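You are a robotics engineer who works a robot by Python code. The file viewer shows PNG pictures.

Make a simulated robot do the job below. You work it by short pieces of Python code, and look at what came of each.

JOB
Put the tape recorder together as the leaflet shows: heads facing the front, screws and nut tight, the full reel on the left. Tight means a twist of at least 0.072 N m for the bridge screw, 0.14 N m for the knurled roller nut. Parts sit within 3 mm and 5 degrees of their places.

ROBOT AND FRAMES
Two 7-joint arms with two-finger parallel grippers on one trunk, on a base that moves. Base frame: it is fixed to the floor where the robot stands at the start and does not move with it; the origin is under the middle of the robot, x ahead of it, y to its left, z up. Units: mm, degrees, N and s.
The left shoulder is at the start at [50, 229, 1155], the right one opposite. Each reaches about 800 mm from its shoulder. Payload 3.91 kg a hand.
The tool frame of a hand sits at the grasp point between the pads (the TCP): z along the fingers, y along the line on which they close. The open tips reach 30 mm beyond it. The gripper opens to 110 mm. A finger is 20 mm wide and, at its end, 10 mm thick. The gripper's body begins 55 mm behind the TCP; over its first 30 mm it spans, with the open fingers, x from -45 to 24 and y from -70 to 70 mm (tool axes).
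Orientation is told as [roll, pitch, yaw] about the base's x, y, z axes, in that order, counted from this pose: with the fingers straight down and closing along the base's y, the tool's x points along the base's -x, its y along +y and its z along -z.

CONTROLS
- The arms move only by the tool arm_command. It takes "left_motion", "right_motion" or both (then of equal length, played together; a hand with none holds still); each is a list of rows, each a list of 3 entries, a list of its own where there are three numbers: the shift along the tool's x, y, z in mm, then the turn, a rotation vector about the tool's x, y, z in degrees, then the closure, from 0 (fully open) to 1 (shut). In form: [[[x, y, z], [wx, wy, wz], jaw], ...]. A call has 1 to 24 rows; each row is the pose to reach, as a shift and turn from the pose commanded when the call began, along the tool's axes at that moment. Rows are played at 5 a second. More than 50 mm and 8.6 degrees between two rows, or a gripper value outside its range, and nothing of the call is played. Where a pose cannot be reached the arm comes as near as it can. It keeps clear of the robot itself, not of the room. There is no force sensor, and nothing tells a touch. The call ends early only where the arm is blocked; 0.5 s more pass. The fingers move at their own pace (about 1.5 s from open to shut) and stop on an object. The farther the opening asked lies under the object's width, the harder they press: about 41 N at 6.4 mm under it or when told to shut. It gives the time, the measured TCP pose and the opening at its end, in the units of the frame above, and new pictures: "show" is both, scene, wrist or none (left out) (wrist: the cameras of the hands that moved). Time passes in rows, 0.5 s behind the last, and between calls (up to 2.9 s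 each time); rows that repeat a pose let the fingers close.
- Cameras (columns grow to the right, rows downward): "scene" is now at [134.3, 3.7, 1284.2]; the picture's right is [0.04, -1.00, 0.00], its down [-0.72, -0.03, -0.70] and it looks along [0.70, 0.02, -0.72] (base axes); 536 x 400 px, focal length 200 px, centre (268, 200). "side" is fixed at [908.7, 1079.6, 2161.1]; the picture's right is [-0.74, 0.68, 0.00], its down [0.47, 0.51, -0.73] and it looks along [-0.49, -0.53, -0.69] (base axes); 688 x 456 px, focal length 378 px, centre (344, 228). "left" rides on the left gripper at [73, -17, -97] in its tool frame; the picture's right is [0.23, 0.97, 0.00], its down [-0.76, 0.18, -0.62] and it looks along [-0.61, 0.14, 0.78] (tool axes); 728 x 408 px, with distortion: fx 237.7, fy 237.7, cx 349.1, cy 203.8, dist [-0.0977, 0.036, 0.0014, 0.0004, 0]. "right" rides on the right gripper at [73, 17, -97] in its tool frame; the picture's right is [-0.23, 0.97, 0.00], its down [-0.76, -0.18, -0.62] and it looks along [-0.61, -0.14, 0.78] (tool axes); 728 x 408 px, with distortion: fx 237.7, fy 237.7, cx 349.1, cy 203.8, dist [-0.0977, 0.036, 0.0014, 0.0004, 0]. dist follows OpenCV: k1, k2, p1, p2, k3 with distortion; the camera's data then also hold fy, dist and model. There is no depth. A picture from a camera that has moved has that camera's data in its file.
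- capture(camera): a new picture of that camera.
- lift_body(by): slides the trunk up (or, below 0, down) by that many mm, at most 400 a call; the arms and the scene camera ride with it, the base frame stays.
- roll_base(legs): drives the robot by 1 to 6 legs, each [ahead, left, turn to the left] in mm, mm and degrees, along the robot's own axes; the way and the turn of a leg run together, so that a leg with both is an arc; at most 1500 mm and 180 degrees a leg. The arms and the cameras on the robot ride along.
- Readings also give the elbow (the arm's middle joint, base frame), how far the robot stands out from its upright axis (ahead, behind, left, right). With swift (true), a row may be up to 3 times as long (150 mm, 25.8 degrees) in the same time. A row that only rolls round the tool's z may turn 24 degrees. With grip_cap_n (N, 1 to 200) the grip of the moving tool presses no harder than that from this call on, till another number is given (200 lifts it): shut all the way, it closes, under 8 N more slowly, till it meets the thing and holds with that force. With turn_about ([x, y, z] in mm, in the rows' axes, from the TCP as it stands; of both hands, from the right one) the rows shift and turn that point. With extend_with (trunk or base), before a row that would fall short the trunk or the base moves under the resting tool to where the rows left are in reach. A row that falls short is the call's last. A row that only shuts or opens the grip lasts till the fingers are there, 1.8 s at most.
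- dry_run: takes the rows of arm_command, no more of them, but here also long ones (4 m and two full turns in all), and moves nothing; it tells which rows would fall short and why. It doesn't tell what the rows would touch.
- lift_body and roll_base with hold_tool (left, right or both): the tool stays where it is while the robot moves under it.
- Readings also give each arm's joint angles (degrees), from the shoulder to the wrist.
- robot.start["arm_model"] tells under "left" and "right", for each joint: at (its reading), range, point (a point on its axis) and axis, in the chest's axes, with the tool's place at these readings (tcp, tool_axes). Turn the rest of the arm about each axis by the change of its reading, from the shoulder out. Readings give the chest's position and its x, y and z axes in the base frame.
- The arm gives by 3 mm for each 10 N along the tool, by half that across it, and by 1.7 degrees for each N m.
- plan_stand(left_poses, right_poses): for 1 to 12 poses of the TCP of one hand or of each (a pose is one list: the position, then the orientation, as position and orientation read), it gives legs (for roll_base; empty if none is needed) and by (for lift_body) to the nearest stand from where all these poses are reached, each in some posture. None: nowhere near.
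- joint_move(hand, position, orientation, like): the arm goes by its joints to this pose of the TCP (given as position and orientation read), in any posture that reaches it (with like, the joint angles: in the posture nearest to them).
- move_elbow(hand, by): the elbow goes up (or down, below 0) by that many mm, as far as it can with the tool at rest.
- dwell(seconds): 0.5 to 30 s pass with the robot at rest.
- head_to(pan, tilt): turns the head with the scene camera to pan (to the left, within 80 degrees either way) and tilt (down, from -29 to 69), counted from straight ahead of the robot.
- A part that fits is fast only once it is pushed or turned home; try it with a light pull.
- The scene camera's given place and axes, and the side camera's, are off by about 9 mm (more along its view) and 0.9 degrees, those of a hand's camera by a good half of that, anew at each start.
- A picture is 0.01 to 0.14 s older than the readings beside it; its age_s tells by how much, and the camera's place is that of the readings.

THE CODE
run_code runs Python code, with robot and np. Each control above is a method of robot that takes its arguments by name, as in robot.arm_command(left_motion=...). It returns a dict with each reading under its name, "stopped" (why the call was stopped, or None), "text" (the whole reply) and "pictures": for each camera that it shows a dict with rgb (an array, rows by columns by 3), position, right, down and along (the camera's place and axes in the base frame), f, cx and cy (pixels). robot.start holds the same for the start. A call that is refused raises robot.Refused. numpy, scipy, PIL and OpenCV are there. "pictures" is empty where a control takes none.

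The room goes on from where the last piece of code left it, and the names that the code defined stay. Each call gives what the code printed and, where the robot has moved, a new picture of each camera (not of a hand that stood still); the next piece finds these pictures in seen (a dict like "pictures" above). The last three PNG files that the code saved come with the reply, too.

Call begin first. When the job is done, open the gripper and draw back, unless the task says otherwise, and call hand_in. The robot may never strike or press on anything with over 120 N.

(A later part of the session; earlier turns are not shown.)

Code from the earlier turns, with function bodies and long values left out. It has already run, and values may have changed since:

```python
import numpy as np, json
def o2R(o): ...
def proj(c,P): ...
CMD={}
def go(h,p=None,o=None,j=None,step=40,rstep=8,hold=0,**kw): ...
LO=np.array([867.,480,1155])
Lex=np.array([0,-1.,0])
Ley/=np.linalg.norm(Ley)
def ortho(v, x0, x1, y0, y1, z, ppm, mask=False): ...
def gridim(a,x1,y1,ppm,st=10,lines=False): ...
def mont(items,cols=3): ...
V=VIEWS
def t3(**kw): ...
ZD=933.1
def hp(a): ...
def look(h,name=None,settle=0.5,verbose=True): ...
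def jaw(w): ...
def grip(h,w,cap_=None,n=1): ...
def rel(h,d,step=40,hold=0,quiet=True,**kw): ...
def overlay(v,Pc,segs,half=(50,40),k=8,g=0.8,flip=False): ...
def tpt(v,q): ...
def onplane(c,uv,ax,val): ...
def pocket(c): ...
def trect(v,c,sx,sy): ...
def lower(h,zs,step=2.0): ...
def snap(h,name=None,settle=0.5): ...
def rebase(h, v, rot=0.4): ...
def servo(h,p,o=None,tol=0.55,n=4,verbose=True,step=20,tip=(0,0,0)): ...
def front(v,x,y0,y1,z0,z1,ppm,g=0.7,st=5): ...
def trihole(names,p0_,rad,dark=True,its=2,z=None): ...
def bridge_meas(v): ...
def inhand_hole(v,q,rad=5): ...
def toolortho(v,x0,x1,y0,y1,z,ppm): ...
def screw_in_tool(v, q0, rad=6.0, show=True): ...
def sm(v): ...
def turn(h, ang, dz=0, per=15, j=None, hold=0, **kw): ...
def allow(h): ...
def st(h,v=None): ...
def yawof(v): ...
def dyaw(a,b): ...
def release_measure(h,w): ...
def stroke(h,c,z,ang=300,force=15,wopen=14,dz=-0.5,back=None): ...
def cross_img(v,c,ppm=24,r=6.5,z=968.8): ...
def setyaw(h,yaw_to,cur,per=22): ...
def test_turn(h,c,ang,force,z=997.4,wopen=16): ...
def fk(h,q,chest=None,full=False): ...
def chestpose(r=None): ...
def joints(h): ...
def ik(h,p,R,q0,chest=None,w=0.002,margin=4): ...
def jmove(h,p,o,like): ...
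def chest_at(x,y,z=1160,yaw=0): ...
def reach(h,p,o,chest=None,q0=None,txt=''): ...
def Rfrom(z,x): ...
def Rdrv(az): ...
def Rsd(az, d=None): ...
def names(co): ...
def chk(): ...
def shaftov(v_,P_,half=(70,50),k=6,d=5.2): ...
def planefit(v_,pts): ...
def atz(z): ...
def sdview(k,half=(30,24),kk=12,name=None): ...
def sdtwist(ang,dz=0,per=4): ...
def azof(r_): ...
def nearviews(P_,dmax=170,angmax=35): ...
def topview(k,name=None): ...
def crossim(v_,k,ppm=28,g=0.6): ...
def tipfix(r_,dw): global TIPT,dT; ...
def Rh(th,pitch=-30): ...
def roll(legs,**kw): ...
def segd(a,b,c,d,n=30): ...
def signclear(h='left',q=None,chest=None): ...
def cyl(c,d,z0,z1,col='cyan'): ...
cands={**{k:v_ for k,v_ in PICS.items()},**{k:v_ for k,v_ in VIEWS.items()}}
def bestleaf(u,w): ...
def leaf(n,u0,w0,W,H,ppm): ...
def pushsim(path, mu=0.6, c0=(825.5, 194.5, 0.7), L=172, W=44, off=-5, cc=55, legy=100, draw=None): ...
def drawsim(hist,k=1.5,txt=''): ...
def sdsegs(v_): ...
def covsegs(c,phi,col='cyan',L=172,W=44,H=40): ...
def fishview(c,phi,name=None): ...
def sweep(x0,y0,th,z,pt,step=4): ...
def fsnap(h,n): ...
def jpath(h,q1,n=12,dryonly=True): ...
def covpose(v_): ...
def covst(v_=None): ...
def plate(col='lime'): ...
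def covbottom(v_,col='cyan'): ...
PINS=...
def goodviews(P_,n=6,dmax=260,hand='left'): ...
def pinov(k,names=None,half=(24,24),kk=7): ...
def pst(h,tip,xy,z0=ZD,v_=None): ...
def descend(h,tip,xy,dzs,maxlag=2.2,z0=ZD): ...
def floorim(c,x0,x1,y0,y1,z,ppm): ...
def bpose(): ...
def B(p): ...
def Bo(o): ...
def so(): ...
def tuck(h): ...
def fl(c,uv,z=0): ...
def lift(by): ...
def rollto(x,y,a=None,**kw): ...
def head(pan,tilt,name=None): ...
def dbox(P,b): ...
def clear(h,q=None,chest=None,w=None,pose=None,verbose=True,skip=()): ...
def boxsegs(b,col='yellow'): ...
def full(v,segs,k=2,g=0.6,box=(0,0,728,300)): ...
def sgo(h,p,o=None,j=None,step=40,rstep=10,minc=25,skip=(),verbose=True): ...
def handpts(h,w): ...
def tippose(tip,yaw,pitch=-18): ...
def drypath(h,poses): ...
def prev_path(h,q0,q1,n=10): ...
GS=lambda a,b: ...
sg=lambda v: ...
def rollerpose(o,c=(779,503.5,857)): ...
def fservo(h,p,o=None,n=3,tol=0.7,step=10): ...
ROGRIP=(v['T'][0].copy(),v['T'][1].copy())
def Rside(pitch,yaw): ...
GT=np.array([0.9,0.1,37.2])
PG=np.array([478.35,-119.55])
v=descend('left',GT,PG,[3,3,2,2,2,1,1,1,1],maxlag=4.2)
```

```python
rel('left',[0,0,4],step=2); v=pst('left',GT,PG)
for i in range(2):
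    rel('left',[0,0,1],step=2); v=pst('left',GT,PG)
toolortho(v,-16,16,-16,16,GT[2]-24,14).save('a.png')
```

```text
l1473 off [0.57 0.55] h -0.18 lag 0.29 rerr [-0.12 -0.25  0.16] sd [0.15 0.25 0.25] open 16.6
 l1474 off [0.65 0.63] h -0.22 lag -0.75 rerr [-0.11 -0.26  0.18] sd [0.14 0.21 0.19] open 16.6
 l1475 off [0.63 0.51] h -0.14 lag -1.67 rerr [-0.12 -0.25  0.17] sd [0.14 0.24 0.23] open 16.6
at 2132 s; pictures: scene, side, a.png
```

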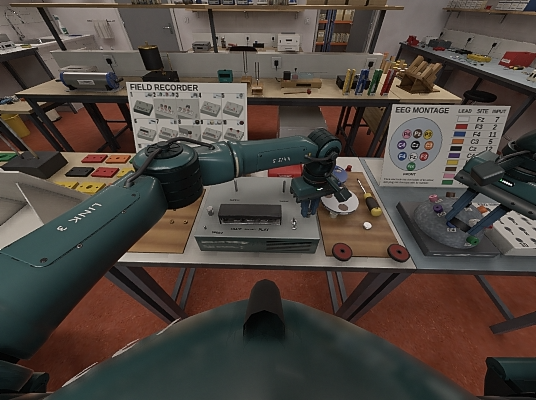

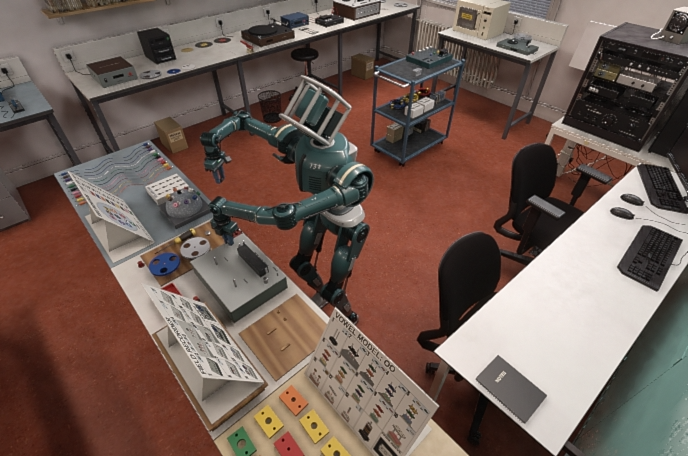

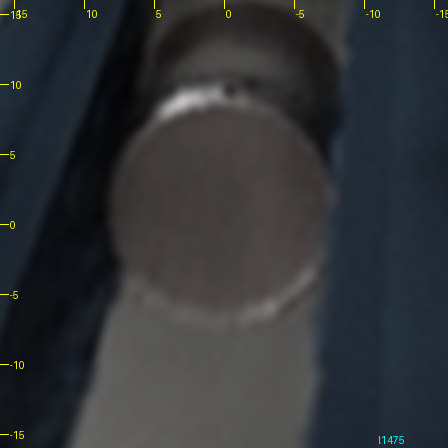

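```python
rel('left',[0,0,-2],step=2); grip('left',32,None,2); rel('left',[0,0,40],step=15); grip('left',70,None,1)
go('left',[455,-78,1010],[0,0,10],quiet=True); v=look('left','rp0')
go('left',[432,-55,1005],[0,0,90],quiet=True); v=look('left','rp1')
go('left',[415,-77,1005],[0,0,170],quiet=True); v=look('left','rp2')
go('left',[425,-40,1000],[0,-25,60],quiet=True) if 0 else None
mont([overlay(k,[432,-77,948],cyl((430.5,-76),6,ZD+4,960),half=(30,30),k=8,g=0.7) for k in ('rp0','rp1','rp2')],3).save('a.png')
```

```text
rp0: 116 feats (99 ok), 10 labels [0.  0.  0.  0.  0.  0.  0.1 0.  0.1 0. ]; tcp [ 454.06  -78.5  1009.04] o [-0.11 -0.05  9.98] d=[ 0.48  0.33  0.54 -0.09  0.07 -0.01] sd=[0.11 0.1  0.13] vs cmd [-0.94 -0.5  -0.96]
rp1: 56 feats (49 ok), 6 labels [0.  0.  0.1 0.  0.1 0.1]; tcp [ 430.62  -54.93 1004.78] o [-0.23 -0.21 89.9 ] d=[-0.33  0.23  0.3   0.02  0.04  0.01] sd=[0.12 0.15 0.16] vs cmd [-1.38  0.07 -0.22]
rp2: 28 feats (24 ok), 2 labels [0. 0.]; tcp [ 414.43  -76.81 1004.98] o [ -0.25  -0.19 169.77] d=[-0.14 -0.03  0.27  0.02  0.   -0.01] sd=[0.18 0.21 0.21] vs cmd [-0.57  0.19 -0.02]
at 2143 s; pictures: scene, left, side, a.png
```

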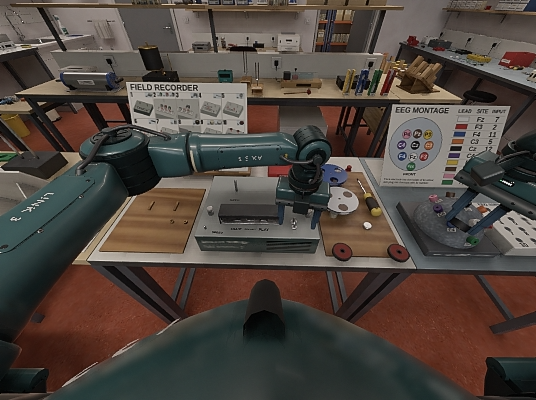

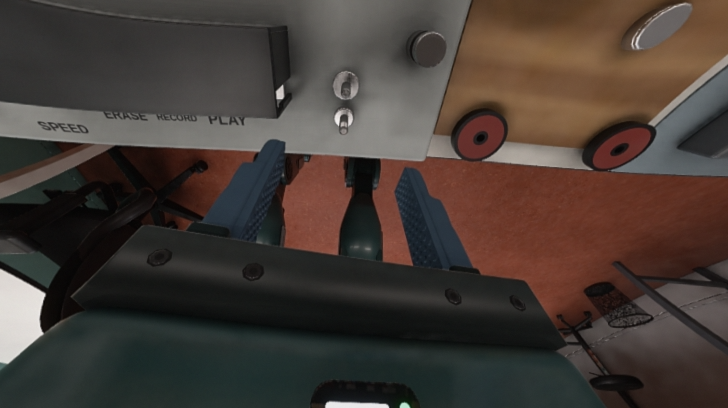

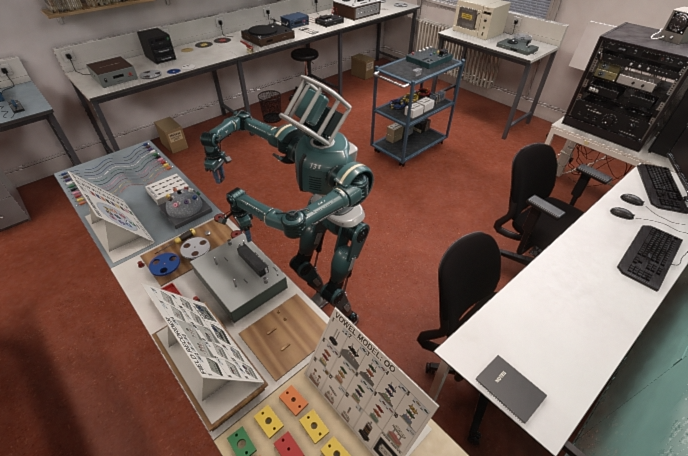

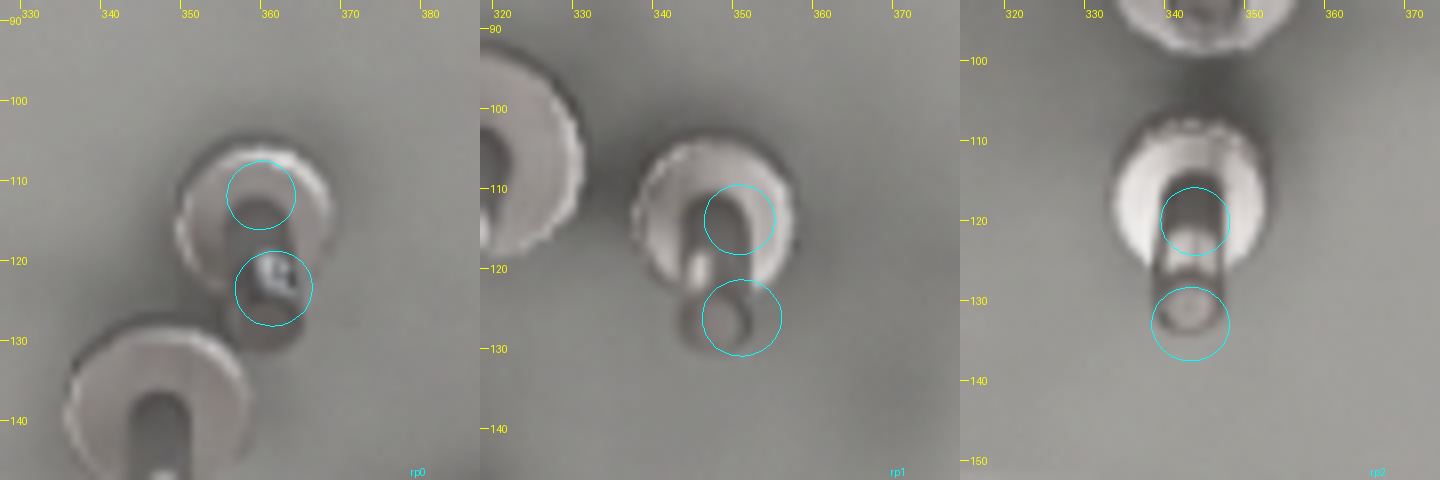

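```python
print('top',t3(rp0=(360.2,126.8),rp1=(347.6,126.3),rp2=(343.2,130.0)))
print('collar',t3(rp0=(359.2,115.3),rp1=(347.6,114.0),rp2=(343.2,118.0)))
print(list(cands.keys()), LO, Lex, Ley)
n0=list(cands.keys())
mont([leaf(n,0,0,440,300,1.6) for n in n0[:4]],2).save('a.png')
```

```text
top (array([432.65, -75.88, 960.45]), array([0.23, 0.2 , 0.04]))
collar (array([432.61, -75.68, 938.06]), array([0.13, 0.22, 0.31]))
['leaf0', 'l1', 'l2', 'l3', 'l4', 'l5', 'l6', 's2', 's3', 'r1', 'r2', 'u1', 'u2', 'cl0', 'cl1', 'cl2', 'cl3', 'cl4', 'cl5', 'cl6', 'cl7', 'cl8', 'cl9', 'cl10', 'cl11', 'cl12', 'cl13', 'cl14', 'cl15', 'cl16', 'dl0', 'dl1', 'dl2', 'dl3', 'dl4', 'dl5', 'dl6', 'dl7', 'dl8', 'dl9', 'dl10', 'dl11', 'dl12', 'dl13', 'dl14', 'cr0', 'cr1', 'cr2', 'cr3', 'cr4', 'cr5', 'cr6', 'cr7', 'cr8', 'cr9', 'cr10', 'cr11', 'dr0', 'dr1', 'dr2', 'dr3', 'dr4', 'dr5', 'dr6', 'dr7', 'dr8', 'dr9', 'dr10', 'dr11', 'dr12', 'dr13', 'p0', 'p1', 'p2', 'p3', 'p4', 'p5', 'h0', 'h1', 'h2', 'h3', 'h4', 'l69', 'l70', 'l71', 'l72', 'g1', 'g2', 'l75', 'l76', 'l77', 'l78', 'l79', 'l80', 'l81', 'l82', 'l83', 'l84', 'l85', 'l86', 'l87', 'l88', 'l89', 'l90', 'l91', 'l92', 'l93', 'l94', 'l95', 'l96', 'l97', 'l98', 'l99', 'l100', 'l101', 'sh_back', 'l103', 'l104', 'l105', 'l106', 'l107', 'l108', 'l109', 'l110', 'l111', 'l112', 'l113', 'l114', 'heads', 'l116', 'l117', 'l118', 'l119', 'l120', 'l121', 'l122', 'l123', 'l124', 'l125', 'l126', 'l127', 'l128', 'l129', 'l1001', 'l1002', 'l1003', 'l1004', 'l1005', 'l1006', 'l1007', 'l1008', 'l1009', 'l1010', 'l1011', 'l1012', 'l1013', 'l1014', 'l1015', 'l1016', 'l1017', 'sf1', 'sf2', 'sf3', 'l1018', 'l1019', 'l1020', 'l1021', 'l1022', 'l1023', 'sf4', 'l1024', 'l1025', 'l1026', 'l1027', 'l1028', 'l1029', 'l1030', 'l1031', 'l1032', 'l1033', 'l1034', 'l1035',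 'l1036', 'l1037', 'l1038', 'l1039', 'l1040', 'b1', 'b2', 'b3', 'b4', 'b5', 'b6', 'k0', 'k1', 'k2', 'k3', 'l1041', 'l1042', 'l1043', 'l1044', 'l1045', 'l1046', 'l1047', 'l1048', 'l1049', 'l1050', 'l1051', 'l1052', 'l1053', 'l1054', 'l1055', 'l1056', 'l1057', 'l1058', 'l1059', 'l1060', 'l1061', 'l1062', 'l1063', 'l1064', 'l1065', 'l1066', 'l1067', 'l1068', 'l1069', 'l1070', 'l1071', 'l1072', 'l1073', 'l1074', 'l1075', 'l1076', 'l1077', 'l1078', 'l1079', 'l1080', 'l1081', 'l1082', 'l1083', 'l1084', 'l1085', 'l1086', 'l1087', 'l1088', 'l1089', 'l1090', 'l1091', 'l1092', 'l1093', 'l1094', 'l1095', 'l1096', 'l1097', 'l1098', 'l1099', 'l1100', 'l1101', 'l1102', 'l1103', 'l1104', 'l1105', 'l1106', 'l1107', 'l1108', 'l1109', 'l1110', 'l1111', 'l1112', 'l1113', 'l1114', 'l1115', 'l1116', 'l1117', 'l1118', 'l1119', 'l1120', 'l1121', 'l1122', 'l1123', 'l1124', 'l1125', 'l1126', 'l1127', 'l1128', 'l1129', 'l1130', 'l1131', 'l1132', 'l1133', 'l1134', 'l1135', 'l1136', 'l1137', 'l1138', 'l1139', 'l1140', 'l1141', 'l1142', 'l1143', 'l1144', 'l1145', 'l1146', 'l1147', 'l1148', 'l1149', 'l1150', 'l1151', 'l1152', 'l1153', 'l1154', 'l1155', 'l1156', 'l1157', 'l1158', 'l1159', 'l1160', 'l1161', 'l1162', 'l1163', 'l1164', 'l1165', 'l1166', 'l1167', 'l1168', 'l1169', 'l1170', 'l1171', 'l1172', 'l1173', 'l1174', 'l1175', 'l1176', 'l1177', 'l1178', 'l1179', 'l1180', 'l1181', 'l1182', 'l1183', 'l1184', 'l1185', 'l1186', 'l1187', 'l1188', 'l1189', 'l1190', 'l1191', 'l1192', 'l1193', 'l1194', 'l1195', 'l1196', 'l1197', 'l1198', 'l1199', 'l1200', 'l1201', 'l1202', 'l1203', 'l1204', 'l1205', 'l1206', 'l1207', 'l1208', 'l1209', 'l1210', 'l1211', 'l1212', 'l1213', 'l1214', 'l1215', 'u3', 'sd0', 'sd1', 'sd2', 'sd3', 'leg1', 'leg2', 'leg3', 'r1216', 'r1217', 'r1218', 'r1219', 'r1220', 't0', 't1', 't1r',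 't2', 't2r', 't3_', 't3r', 'r1221', 'r1222', 'r1223', 'l1224', 'r1225', 'l1226', 'r1227', 'l1228', 'r1229', 'l1230', 'r1231', 'l1232', 'r1233', 'l1234', 'r1235', 'l1236', 'r1237', 'l1238', 'r1239', 'l1240', 'r1241', 'l1242', 'r1243', 'l1244', 'r1245', 'l1246', 'r1247', 'l1248', 't4', 'cL0', 'cR0', 'r1249', 'r1250', 'r1251', 'l1252', 'r1253', 'l1254', 'r1255', 'l1256', 'r1257', 'l1258', 'r1259', 'l1260', 'r1261', 'l1262', 'r1263', 'l1264', 'r1265', 'l1266', 'cR1', 'r1267', 'r1268', 'r1269', 'l1270', 'r1271', 'l1272', 'r1273', 'r1274', 'r1275', 'r1276', 'r1277', 'l1278', 'r1279', 'l1280', 'r1281', 'l1282', 'r1283', 'l1284', 'r1285', 'l1286', 'r1287', 'l1288', 'r1289', 'l1290', 'cR2', 'r1291', 'r1292', 'r1293', 'r1294', 'l1295', 'r1296', 'l1297', 'r1298', 'l1299', 'r1300', 'l1301', 'r1302', 'l1303', 'r1304', 'l1305', 'r1306', 'l1307', 'r1308', 'l1309', 'cL1', 'cL2', 'l1310', 'l1311', 'l1312', 'l1313', 'l1314', 'l1315', 'l1316', 'l1317', 'l1318', 'l1319', 'l1320', 'l1321', 'l1322', 'l1323', 'r1324', 'w1', 'w2', 'w3', 'w4', 'l1325', 'l1326', 'l1327', 'l1328', 'l1329', 'l1330', 'l1331', 'l1332', 'l1333', 'w5', 'w6'] [ 867.  480. 1155.] [ 0. -1.  0.] [-0.51  0.   -0.86]
at 2143 s; pictures: a.png
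```

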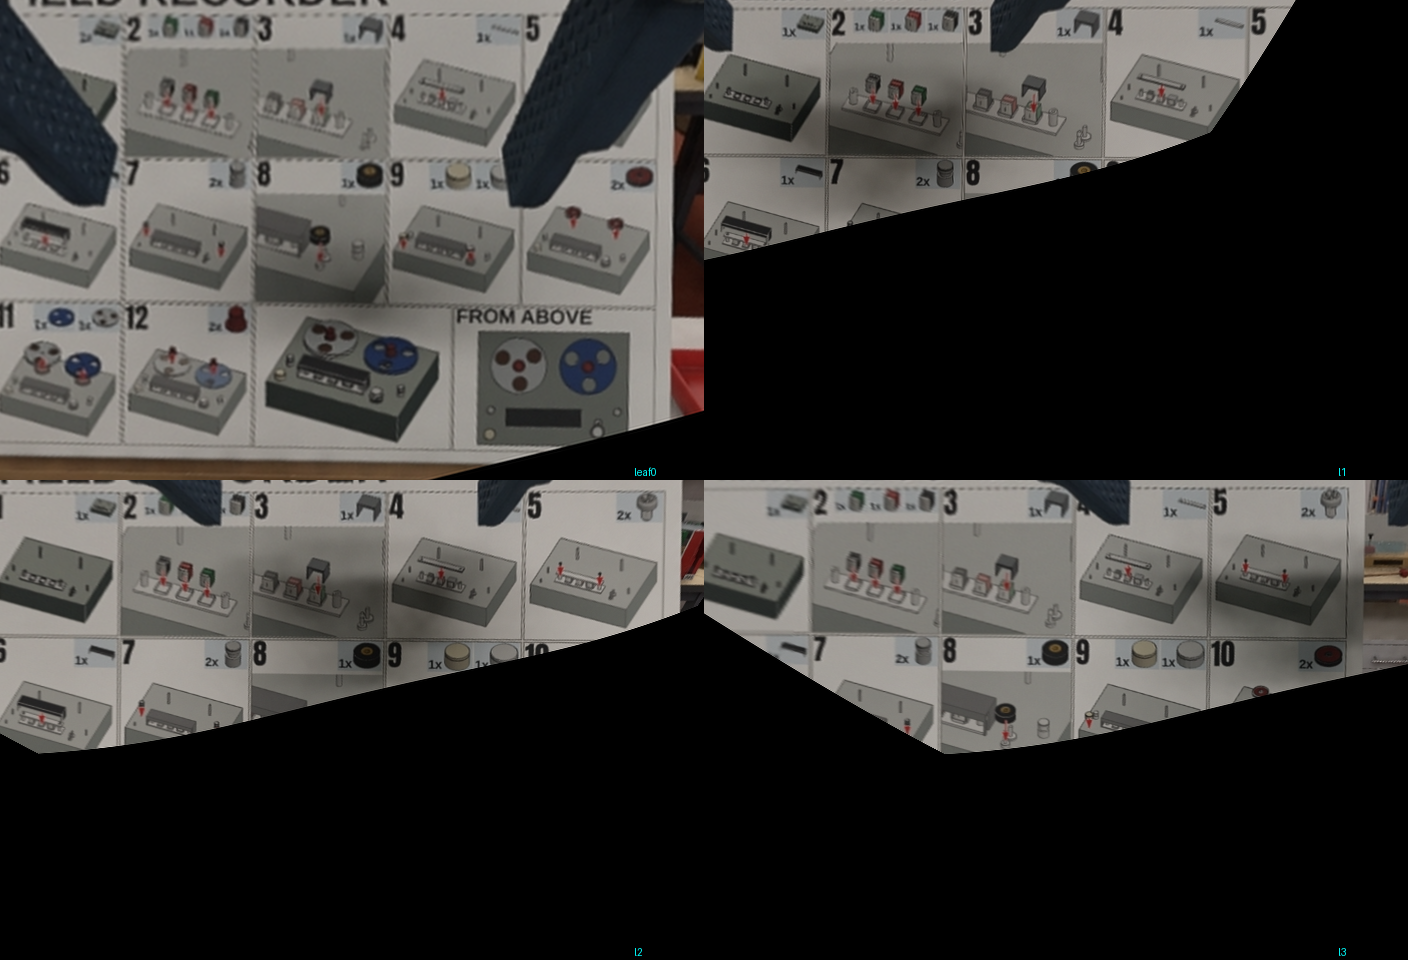

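```python
PINS['ro']=[432.65,-75.8,5.8,960.4]
go('left',[420,-60,1050],[0,0,120],quiet=True); go('left',[380,260,1090],[0,0,80],quiet=True)
RB=ROGRIP[1].T@(np.array([782.4,503,850.])-ROGRIP[0]); RA=ROGRIP[1].T@np.array([0,0,1.]); print(RB,RA)
go('right',[450,-200,1060],[0,-20,-20],quiet=True)
RR=o2R([0,-38,0])
go('right',np.array([535,-100,975.])-RR@RB,RR,quiet=False); print(joints('right')); clear('right')
v=look('right','ro0'); c0=tpt(v,RB); print(c0)
overlay(v,c0+[0,0,6],cyl(c0[:2],30,c0[2],c0[2]+13)+cyl(c0[:2],6,c0[2]+13,c0[2]+13),half=(45,36),k=9,g=0.55).save('a.png')
```

```text
[ 6.04  0.11 34.71] [-0.62 -0.   -0.79]
right t=2150.3 p=[ 519.1 -100.3 1007.7] o=[  0.  -38.3   0. ] open=30.1 err=[ 0.7  -0.19  1.63] rerr=[-0.  -0.3 -0. ] stop=None
[  88.5   33.2  -98.4  108.7 -132.7   74.8  -96. ]
  clear [(44, 'fing', 'deck'), (50, 'fing', 'cover'), (64, 'body', 'cover'), (70, 'cam', 'cover'), (81, 'wrist', 'cover'), (84, 'cam', 'deck')] elbow [ 310. -384. 1201.]
ro0: 242 feats (151 ok), 2 labels [0.  0.1]; tcp [ 519.01 -100.51 1007.83] o [ -0.04 -38.19   0.1 ] d=[-0.41 -0.2  -0.3  -0.01  0.06  0.03] sd=[0.14 0.1  0.15] vs cmd [ 0.62 -0.4   1.76]
[ 535.72 -100.39  976.82]
at 2151 s; pictures: scene, right, left, side, a.png
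```

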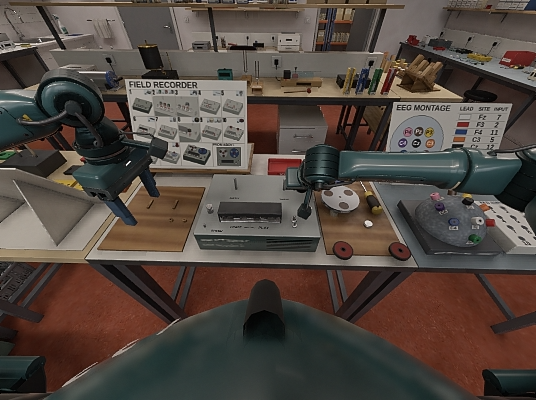

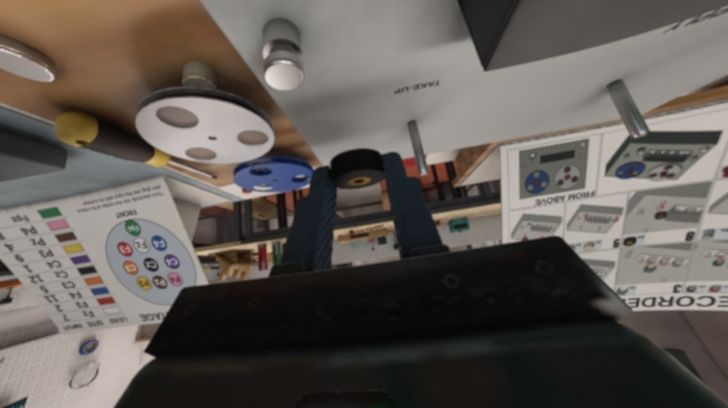

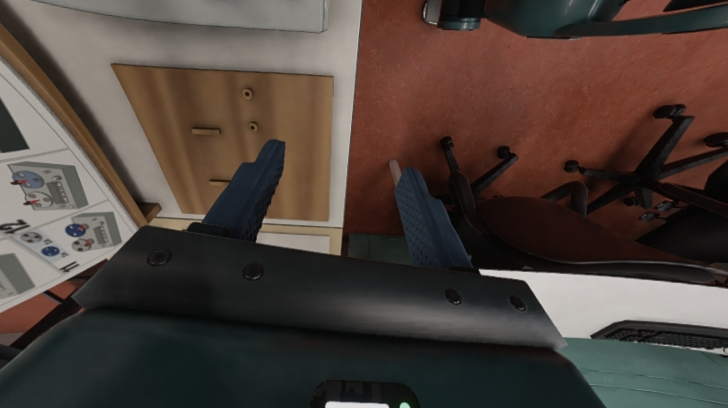

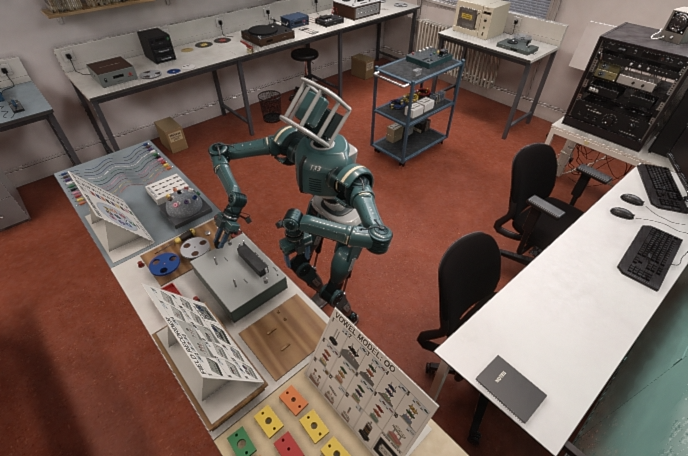

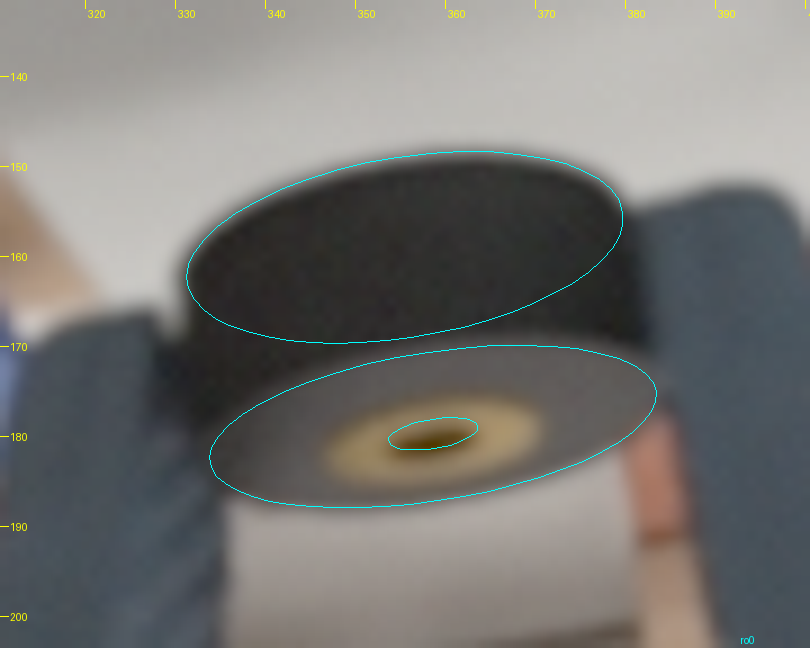

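```python
PR=np.array([540,-105.])
go('right',CMD['right'][0]+[4,-5,-32],step=10,quiet=True); v=pst('right',RB,PR); clear('right')
rel('right',[0,0,-round(v['h']-2)],step=3); v=pst('right',RB,PR)
for i in range(4):
    rel('right',[0,0,-1],step=2); v=pst('right',RB,PR)
    if v['h']<0.3 or v['lag']>3: break
c0=tpt(v,RB)
grip('right',36,None,2); grip('right',48,None,1); rel('right',[-10,0,45],step=12)
go('right',[c0[0]+5,c0[1],1005],[0,0,0],quiet=True); v=look('right','ro1')
gridim(ortho(v,c0[0]-25,c0[0]+25,c0[1]-25,c0[1]+25,ZD+12.5,14),c0[0]+25,c0[1]+25,14,5).point(lambda x:int(255*(x/255)**0.6)).save('a.png')
```

```text
r1476 off [-1.12 -0.39] h 11.83 lag 1.87 rerr [-0.01 -0.18  0.04] sd [0.15 0.14 0.15] open 30.1
  clear [(12, 'fing', 'deck'), (32, 'body', 'cover'), (45, 'fing', 'cover'), (48, 'cam', 'cover'), (53, 'cam', 'deck'), (57, 'wrist', 'cover')] elbow [ 308. -384. 1185.]
 r1477 off [-0.9  -0.29] h 0.84 lag 0.89 rerr [-0.02 -0.17  0.05] sd [0.15 0.13 0.13] open 30.1
 r1478 off [-0.79 -0.41] h 0.10 lag 1.13 rerr [-0.04 -0.23  0.03] sd [0.14 0.14 0.13] open 30.1
ro1: 93 feats (62 ok), 3 labels [0.2 0.  0. ]; tcp [ 544.83 -105.24 1006.23] o [-0.02 -0.32  0.09] d=[-1.21  0.66 -0.21  0.01  0.07  0.  ] sd=[0.08 0.09 0.12] vs cmd [0.62 0.17 1.23]
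at 2160 s; pictures: scene, right, side, a.png
```

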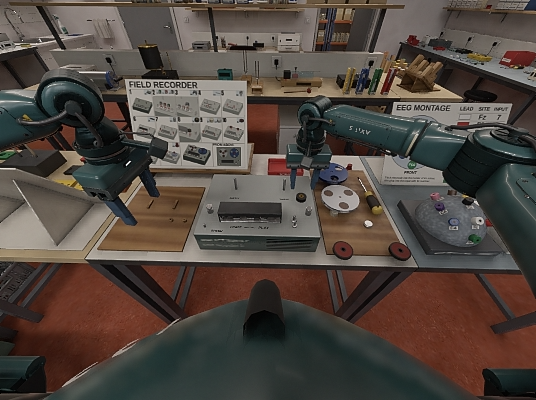

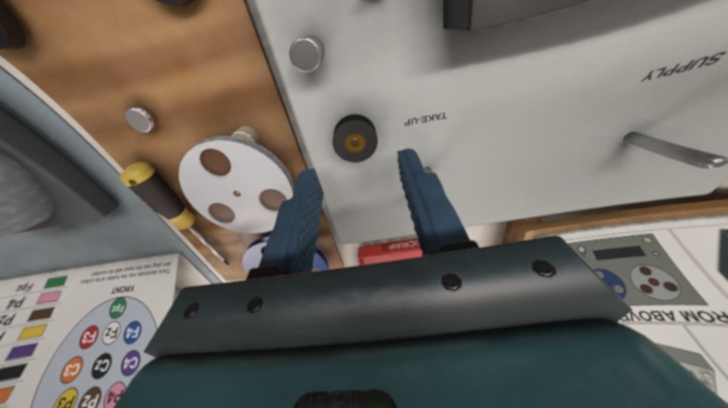

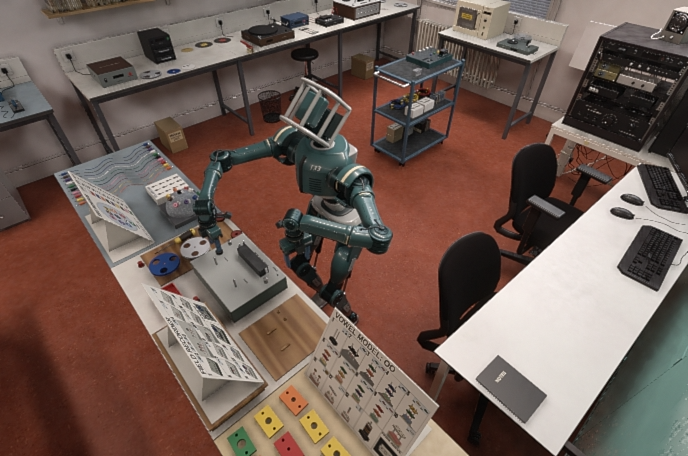

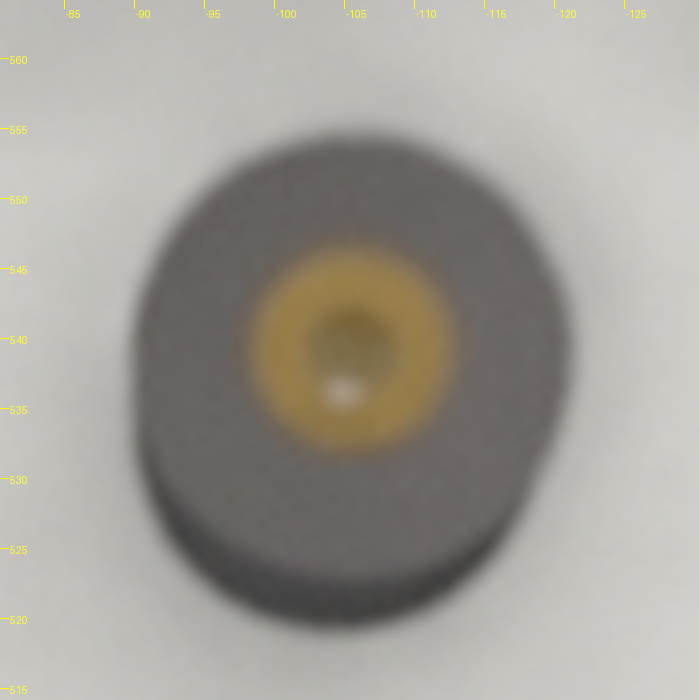

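```python
go('right',[539,-100,1003],[0,0,-90],quiet=True); v=look('right','ro2')
def blob(v,P,z,half=12,ppm=8,fn=None):
    a=ortho(v,P[0]-half,P[0]+half,P[1]-half,P[1]+half,z,ppm).astype(float); w=fn(a); ii,jj=np.indices(w.shape)
    return np.array([P[0]+half-((w*ii).sum()/w.sum()+.5)/ppm,P[1]+half-((w*jj).sum()/w.sum()+.5)/ppm,z]),2*np.sqrt(w.sum()/np.pi)/ppm
from scipy import ndimage as ndi
def brass(a):
    m=(a[...,0]-a[...,2]); m=m>0.5*np.percentile(m,90); return ndi.binary_fill_holes(m).astype(float)
pts={}
for k in ('ro1','ro2'):
    c_,d_=blob(V[k],(539,-105.5),ZD+13,fn=brass); print(k,c_,d_); pts[k]=proj(V[k],c_)
RC,e=t3(**pts); print(RC,e,RC[2]-ZD)
mont([overlay(k,RC-[0,0,5],cyl(RC[:2],31.4,ZD,RC[2]),half=(36,36),k=8,g=0.6) for k in ('ro1','ro2')],2).save('a.png')
go('right',[RC[0],RC[1],1000],[0,0,0],quiet=True)
v=servo('right',[RC[0],RC[1],966.3],[0,0,0],step=10)
grip('right',0,25,3); v=look('right','ro3'); RT=v['T'][1].T@(np.array([RC[0],RC[1],ZD])-v['T'][0]); print(RT,v['open'])
rel('right',[0,0,45],step=10); v=look('right','ro4')
toolortho(v,-20,20,-20,20,RT[2]-(RC[2]-ZD),16).point(lambda x:int(255*(x/255)**0.6)).save('b.png')
```

```text
ro2: 31 feats (25 ok), 2 labels [0.1 0.1]; tcp [ 539.27  -99.82 1004.77] o [  0.22   0.03 -90.1 ] d=[-0.68 -0.19  0.39 -0.   -0.    0.03] sd=[0.14 0.14 0.38] vs cmd [0.27 0.18 1.77]
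ro1 [ 538.97 -105.58  946.1 ] 14.50252589364831
ro2 [ 538.54 -105.96  946.1 ] 14.332109001398832
[ 538.61 -105.52  946.91] [0.01 0.01] 13.813992490467967
 r1479 err [0.47 0.1  1.68] rerr [ 0.02 -0.21 -0.24] sd [0.1  0.12 0.23] open 48.4
 r1480 err [ 0.44  0.03 -0.23] rerr [ 0.01 -0.16 -0.24] sd [0.1  0.11 0.22] open 48.4
ro3: 46 feats (43 ok), 2 labels [0. 0.]; tcp [ 539.1  -105.4   965.72] o [ 0.01 -0.17 -0.23] d=[ 0.28 -0.06 -0.22 -0.03  0.05 -0.05] sd=[0.1  0.09 0.21] vs cmd [ 0.05  0.08 -0.36]
[ 0.59 -0.12 32.61] 30.0
ro4: 86 feats (61 ok), 4 labels [0.1 0.1 0.1 0. ]; tcp [ 538.42 -105.21 1010.75] o [ 0.01 -0.2  -0.23] d=[ 0.43  0.49 -0.46  0.03  0.03 -0.03] sd=[0.08 0.1  0.1 ] vs cmd [-0.63  0.28 -0.32]
at 2172 s; pictures: scene, right, side, a.png, b.png
```

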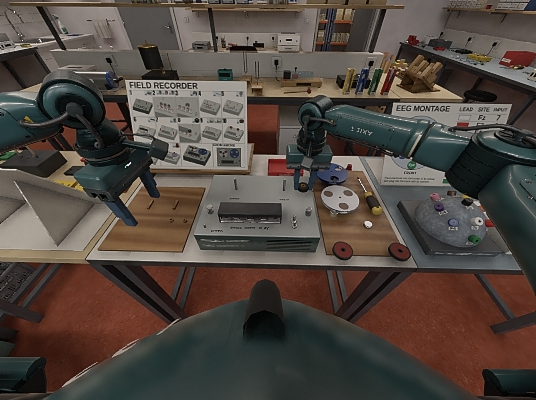

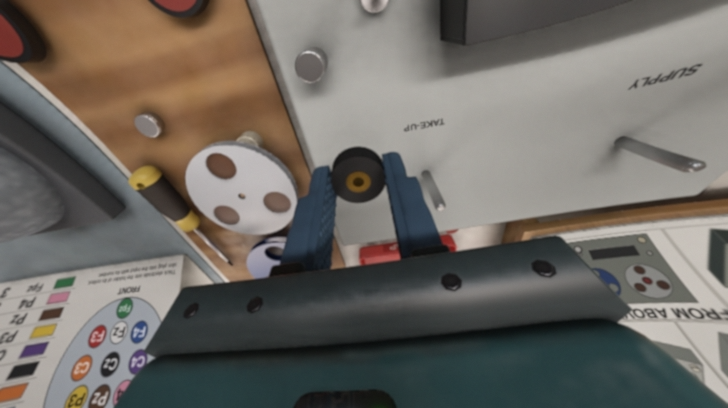

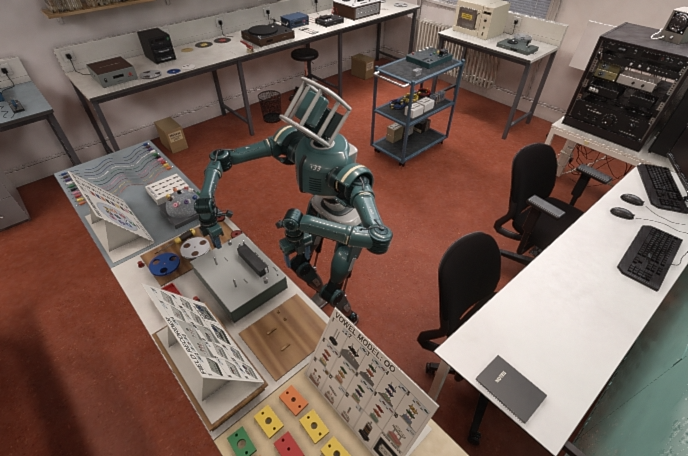

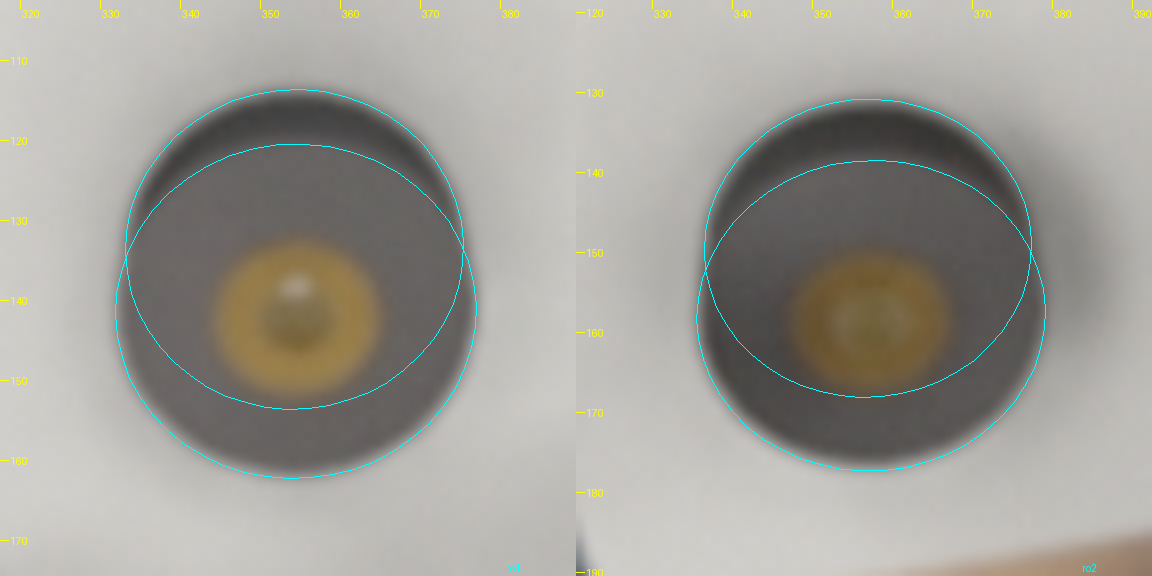

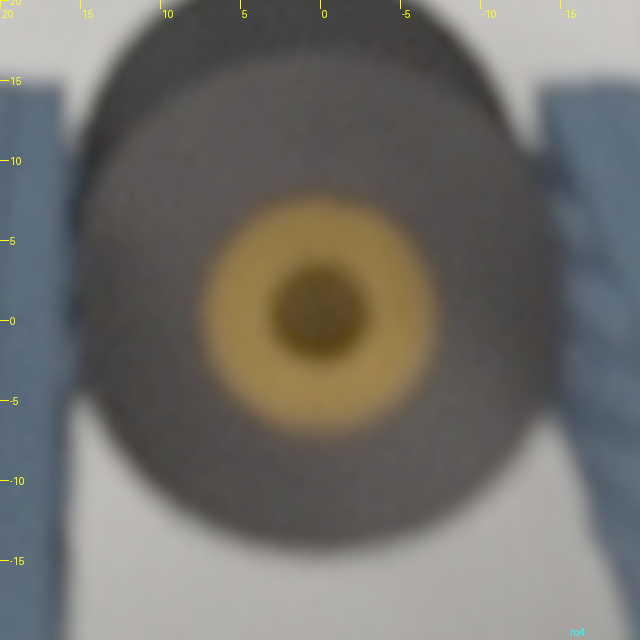

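```python
RT=np.array([0.5,0,32.6]); PO=np.array([432.65,-75.8])
go('right',[455,-76,1012],[0,0,12],quiet=True); v=look('right','ro5'); print(joints('right'))
overlay(v,[*PO,950],cyl(PO,5.8,938,960.4)+cyl(PO,13.5,938,938),half=(26,26),k=10,g=0.7).save('a.png')
v=servo('right',[*PO,963.5],[0,0,12],tip=RT,tol=0.45,n=6)
v=descend('right',RT,PO,[2,2,2,2,3,3],z0=938)
```

```text
ro5: 141 feats (97 ok), 11 labels [0.1 0.1 0.1 0.  0.2 0.1 0.1 0.  0.1 0.  0.1]; tcp [ 453.52  -75.13 1011.87] o [-0.06 -0.27 11.77] d=[-0.23  0.86  0.19  0.02 -0.09 -0.09] sd=[0.06 0.09 0.09] vs cmd [-1.48  0.87 -0.13]
[  88.2   26.   -91.    95.2  -92.    88.3 -122.6]
 r1481 err [ 0.3   0.3  -0.82] rerr [-0.01 -0.22 -0.24] sd [0.06 0.1  0.1 ] open 30.0
 r1482 off [0.39 0.48] h 22.19 lag -0.48 rerr [-0.01 -0.24 -0.23] sd [0.06 0.1  0.1 ] open 30.0
 r1483 off [0.4  0.44] h 20.87 lag 0.19 rerr [ 0.   -0.24 -0.24] sd [0.06 0.1  0.1 ] open 30.0
 r1484 off [0.43 0.55] h 18.44 lag -0.23 rerr [-0.01 -0.22 -0.22] sd [0.06 0.11 0.12] open 30.0
 r1485 off [0.39 0.57] h 16.31 lag -0.37 rerr [ 0.   -0.23 -0.23] sd [0.06 0.11 0.12] open 30.0
 r1486 off [0.02 0.53] h 13.30 lag -0.38 rerr [-0.04 -0.16 -0.23] sd [0.06 0.11 0.12] open 30.0
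 r1487 off [0.08 0.51] h 10.83 lag 0.15 rerr [-0.02 -0.2  -0.23] sd [0.06 0.11 0.11] open 30.0
at 2182 s; pictures: scene, right, side, a.png
```

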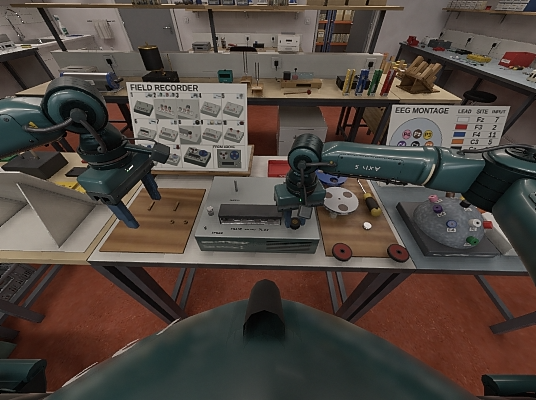

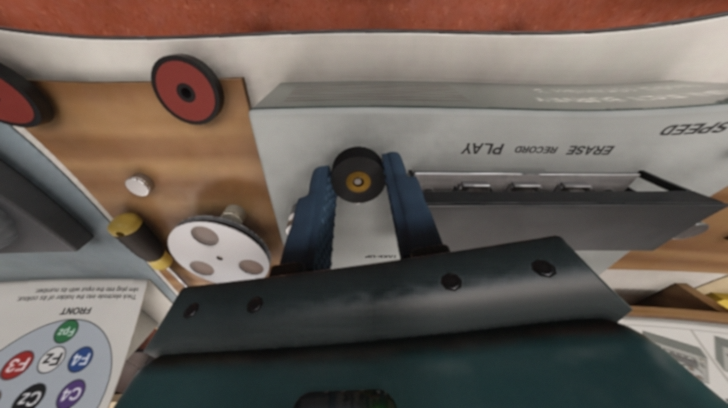

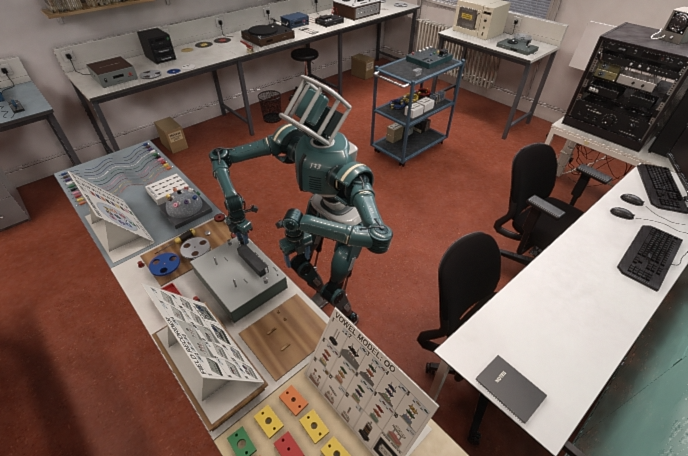

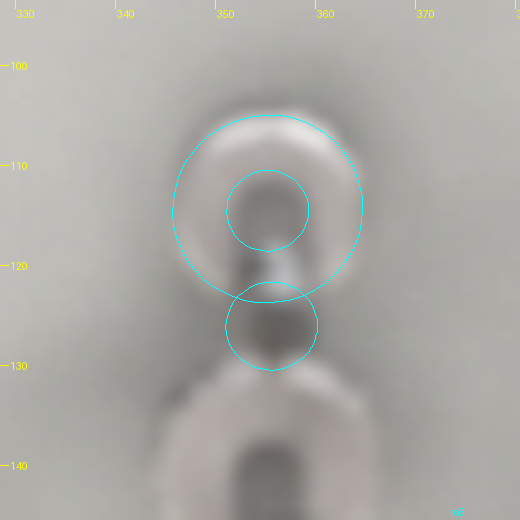

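```python
v=descend('right',RT,PO,[3,3,2,2,2,1,1,1,1],maxlag=3.7,z0=938)
a=toolortho(v,-20,20,-20,20,18.8,10).point(lambda x:int(255*(x/255)**0.6))
print('pull'); rel('right',[0,0,round(v['lag'])],step=2); v=pst('right',RT,PO,938)
for i in range(2):
    rel('right',[0,0,1],step=2); v=pst('right',RT,PO,938)
mont([a,toolortho(v,-20,20,-20,20,18.8,10).point(lambda x:int(255*(x/255)**0.6))],2).save('a.png')
```

```text
r1488 off [0.14 0.49] h 7.50 lag -0.17 rerr [-0.01 -0.22 -0.23] sd [0.06 0.11 0.11] open 30.0
 r1489 off [0.12 0.45] h 4.85 lag 0.17 rerr [-0.01 -0.21 -0.23] sd [0.06 0.1  0.1 ] open 30.0
 r1490 off [0.17 0.51] h 3.33 lag 0.65 rerr [-0.12 -0.16 -0.24] sd [0.06 0.1  0.1 ] open 30.0
 r1491 off [0.19 0.52] h 0.98 lag 0.30 rerr [ 0.   -0.2  -0.22] sd [0.06 0.13 0.14] open 30.0
 r1492 off [0.2  0.52] h 0.98 lag 2.30 rerr [ 0.03 -0.24 -0.23] sd [0.06 0.13 0.14] open 30.0
 r1493 off [0.18 0.5 ] h 1.02 lag 3.34 rerr [ 0.04 -0.24 -0.23] sd [0.07 0.13 0.14] open 30.0
 r1494 off [0.21 0.5 ] h 1.00 lag 4.32 rerr [ 0.05 -0.28 -0.23] sd [0.07 0.13 0.14] open 30.0
  contact
pull
 r1495 off [0.22 0.37] h 0.97 lag 0.29 rerr [ 0.12 -0.23 -0.21] sd [0.07 0.13 0.14] open 30.0
 r1496 off [ 0.04 -0.04] h 1.07 lag -0.61 rerr [-0.04 -0.14 -0.24] sd [0.07 0.13 0.14] open 30.0
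 r1497 off [0.08 0.14] h 2.30 lag -0.37 rerr [-0.01 -0.18 -0.23] sd [0.06 0.13 0.14] open 30.0
at 2192 s; pictures: scene, right, side, a.png
```

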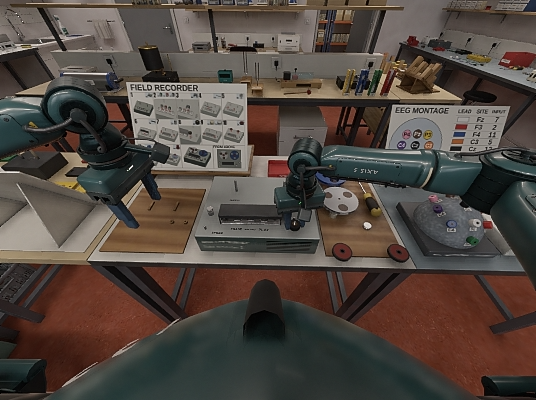

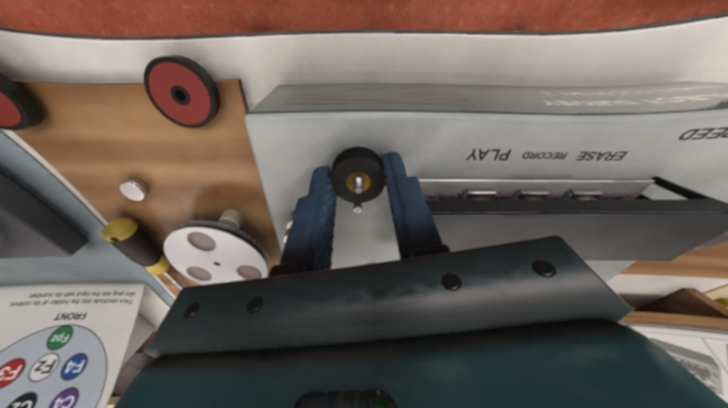

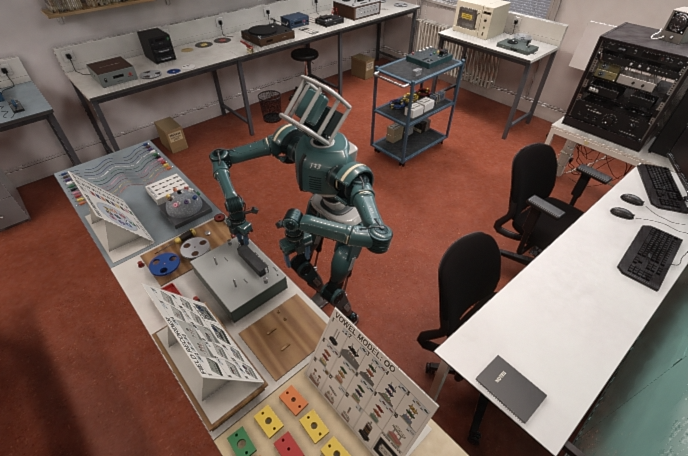

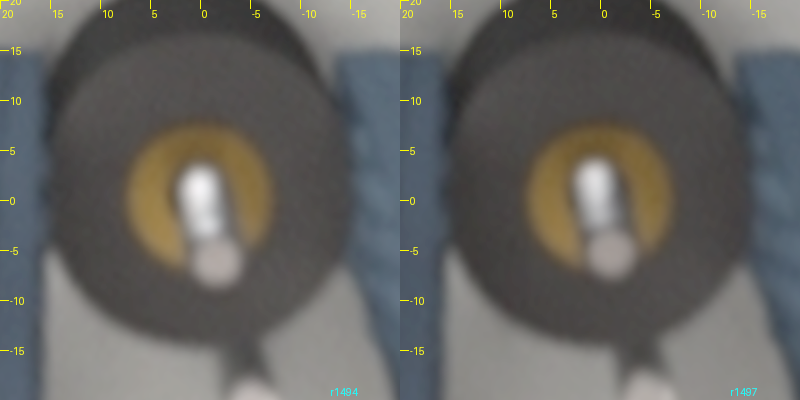

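```python
v=descend('right',RT,PO,[2,2,2,2],maxlag=6.5,z0=938)
a=toolortho(v,-20,20,-20,20,18.8,10).point(lambda x:int(255*(x/255)**0.6))
print('pull'); rel('right',[0,0,round(v['lag'])],step=2); v=pst('right',RT,PO,938)
for i in range(2):
    rel('right',[0,0,1],step=2); v=pst('right',RT,PO,938)
mont([a,toolortho(v,-20,20,-20,20,18.8,10).point(lambda x:int(255*(x/255)**0.6))],2).save('a.png')
```

```text
r1498 off [0.16 0.06] h 0.99 lag 0.32 rerr [-0.   -0.2  -0.24] sd [0.07 0.13 0.14] open 30.0
 r1499 off [0.15 0.1 ] h 0.94 lag 2.26 rerr [ 0.02 -0.26 -0.22] sd [0.07 0.13 0.14] open 30.0
 r1500 off [0.18 0.19] h 0.87 lag 4.19 rerr [ 0.02 -0.48 -0.26] sd [0.07 0.13 0.14] open 30.0
 r1501 off [0.17 0.19] h 0.88 lag 6.20 rerr [ 0.02 -0.36 -0.23] sd [0.06 0.13 0.14] open 30.0
pull
 r1502 off [0.24 0.12] h 0.99 lag 0.31 rerr [ 0.01 -0.21 -0.24] sd [0.06 0.13 0.14] open 30.0
 r1503 off [0.67 0.02] h 1.94 lag 0.26 rerr [-0.01 -0.11 -0.22] sd [0.07 0.14 0.15] open 30.0
 r1504 off [0.7  0.11] h 2.91 lag 0.24 rerr [ 0.01 -0.21 -0.23] sd [0.07 0.14 0.15] open 30.0
at 2199 s; pictures: scene, side, a.png
```

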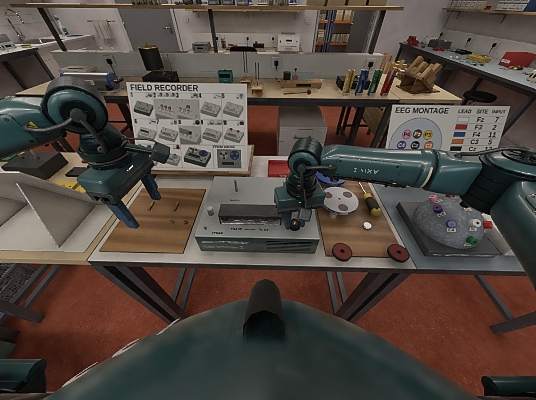

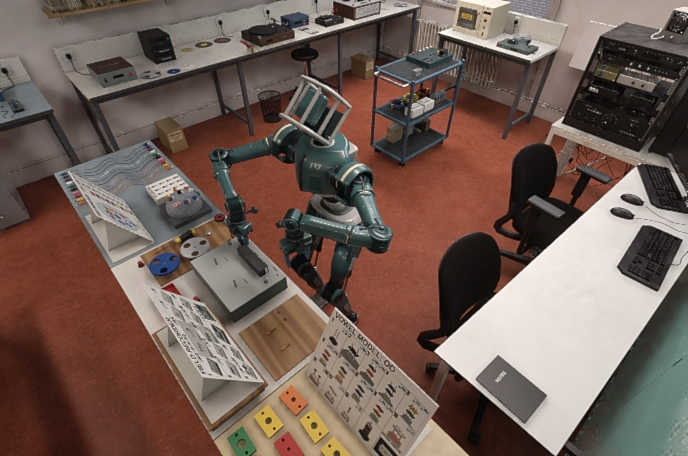

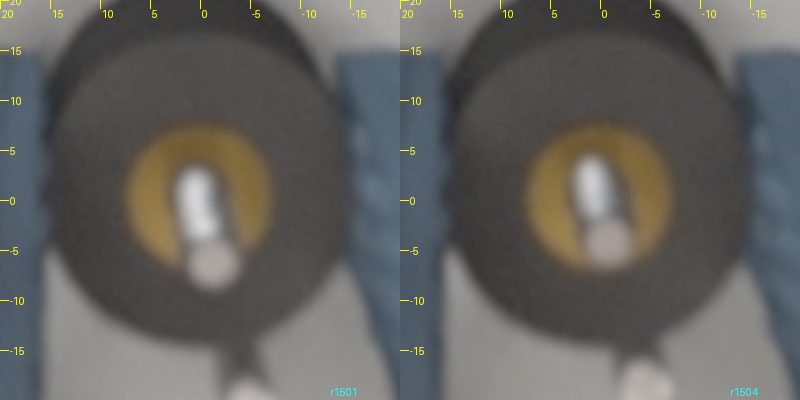

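```python
rel('right',[0,0,-2],step=2); v=pst('right',RT,PO,938); grip('right',40,None,2); rel('right',[0,0,50],step=15)
v=look('right','ro6')
go('right',[470,-230,1030],[0,0,0],j=jaw(60),quiet=True)
go('right',[505,-322,935],[0,0,0],quiet=True); v=look('right','nu0')
go('right',[495,-318,935],[0,0,-90],quiet=True); v=look('right','nu1')
NC=np.array([494.9,-325.1,869.7])
mont([overlay(k,NC-[0,0,5],cyl(NC[:2],22,857.3,NC[2]),half=(32,32),k=8,g=0.7) for k in ('nu0','nu1')]+[overlay('ro6',[*PO,950],cyl(PO,30.5,939,953)+cyl(PO,5.5,953,960.6),half=(32,32),k=8,g=0.6)],3).save('a.png')
```

```text
r1505 off [0.12 0.11] h 0.96 lag 0.28 rerr [ 0.01 -0.19 -0.23] sd [0.07 0.13 0.14] open 30.0
ro6: 115 feats (88 ok), 10 labels [0.  0.1 0.1 0.2 0.1 0.1 0.  0.1 0.  0. ]; tcp [ 433.75  -75.36 1021.13] o [-0.04 -0.24 11.77] d=[ 0.07  0.91 -0.5  -0.07 -0.06 -0.05] sd=[0.07 0.11 0.13] vs cmd [ 0.44  0.03 -0.15]
no features
nu1: 1 feats (0 ok), 0 labels []; tcp [ 495.39 -318.83  937.22] o [  0.21  -0.1  -89.89] d=[ 0.15  0.12  0.03  0.   -0.01  0.02] sd=[0.68 0.69 0.67] vs cmd [ 0.39 -0.83  2.22]
at 2209 s; pictures: scene, right, side, a.png
```

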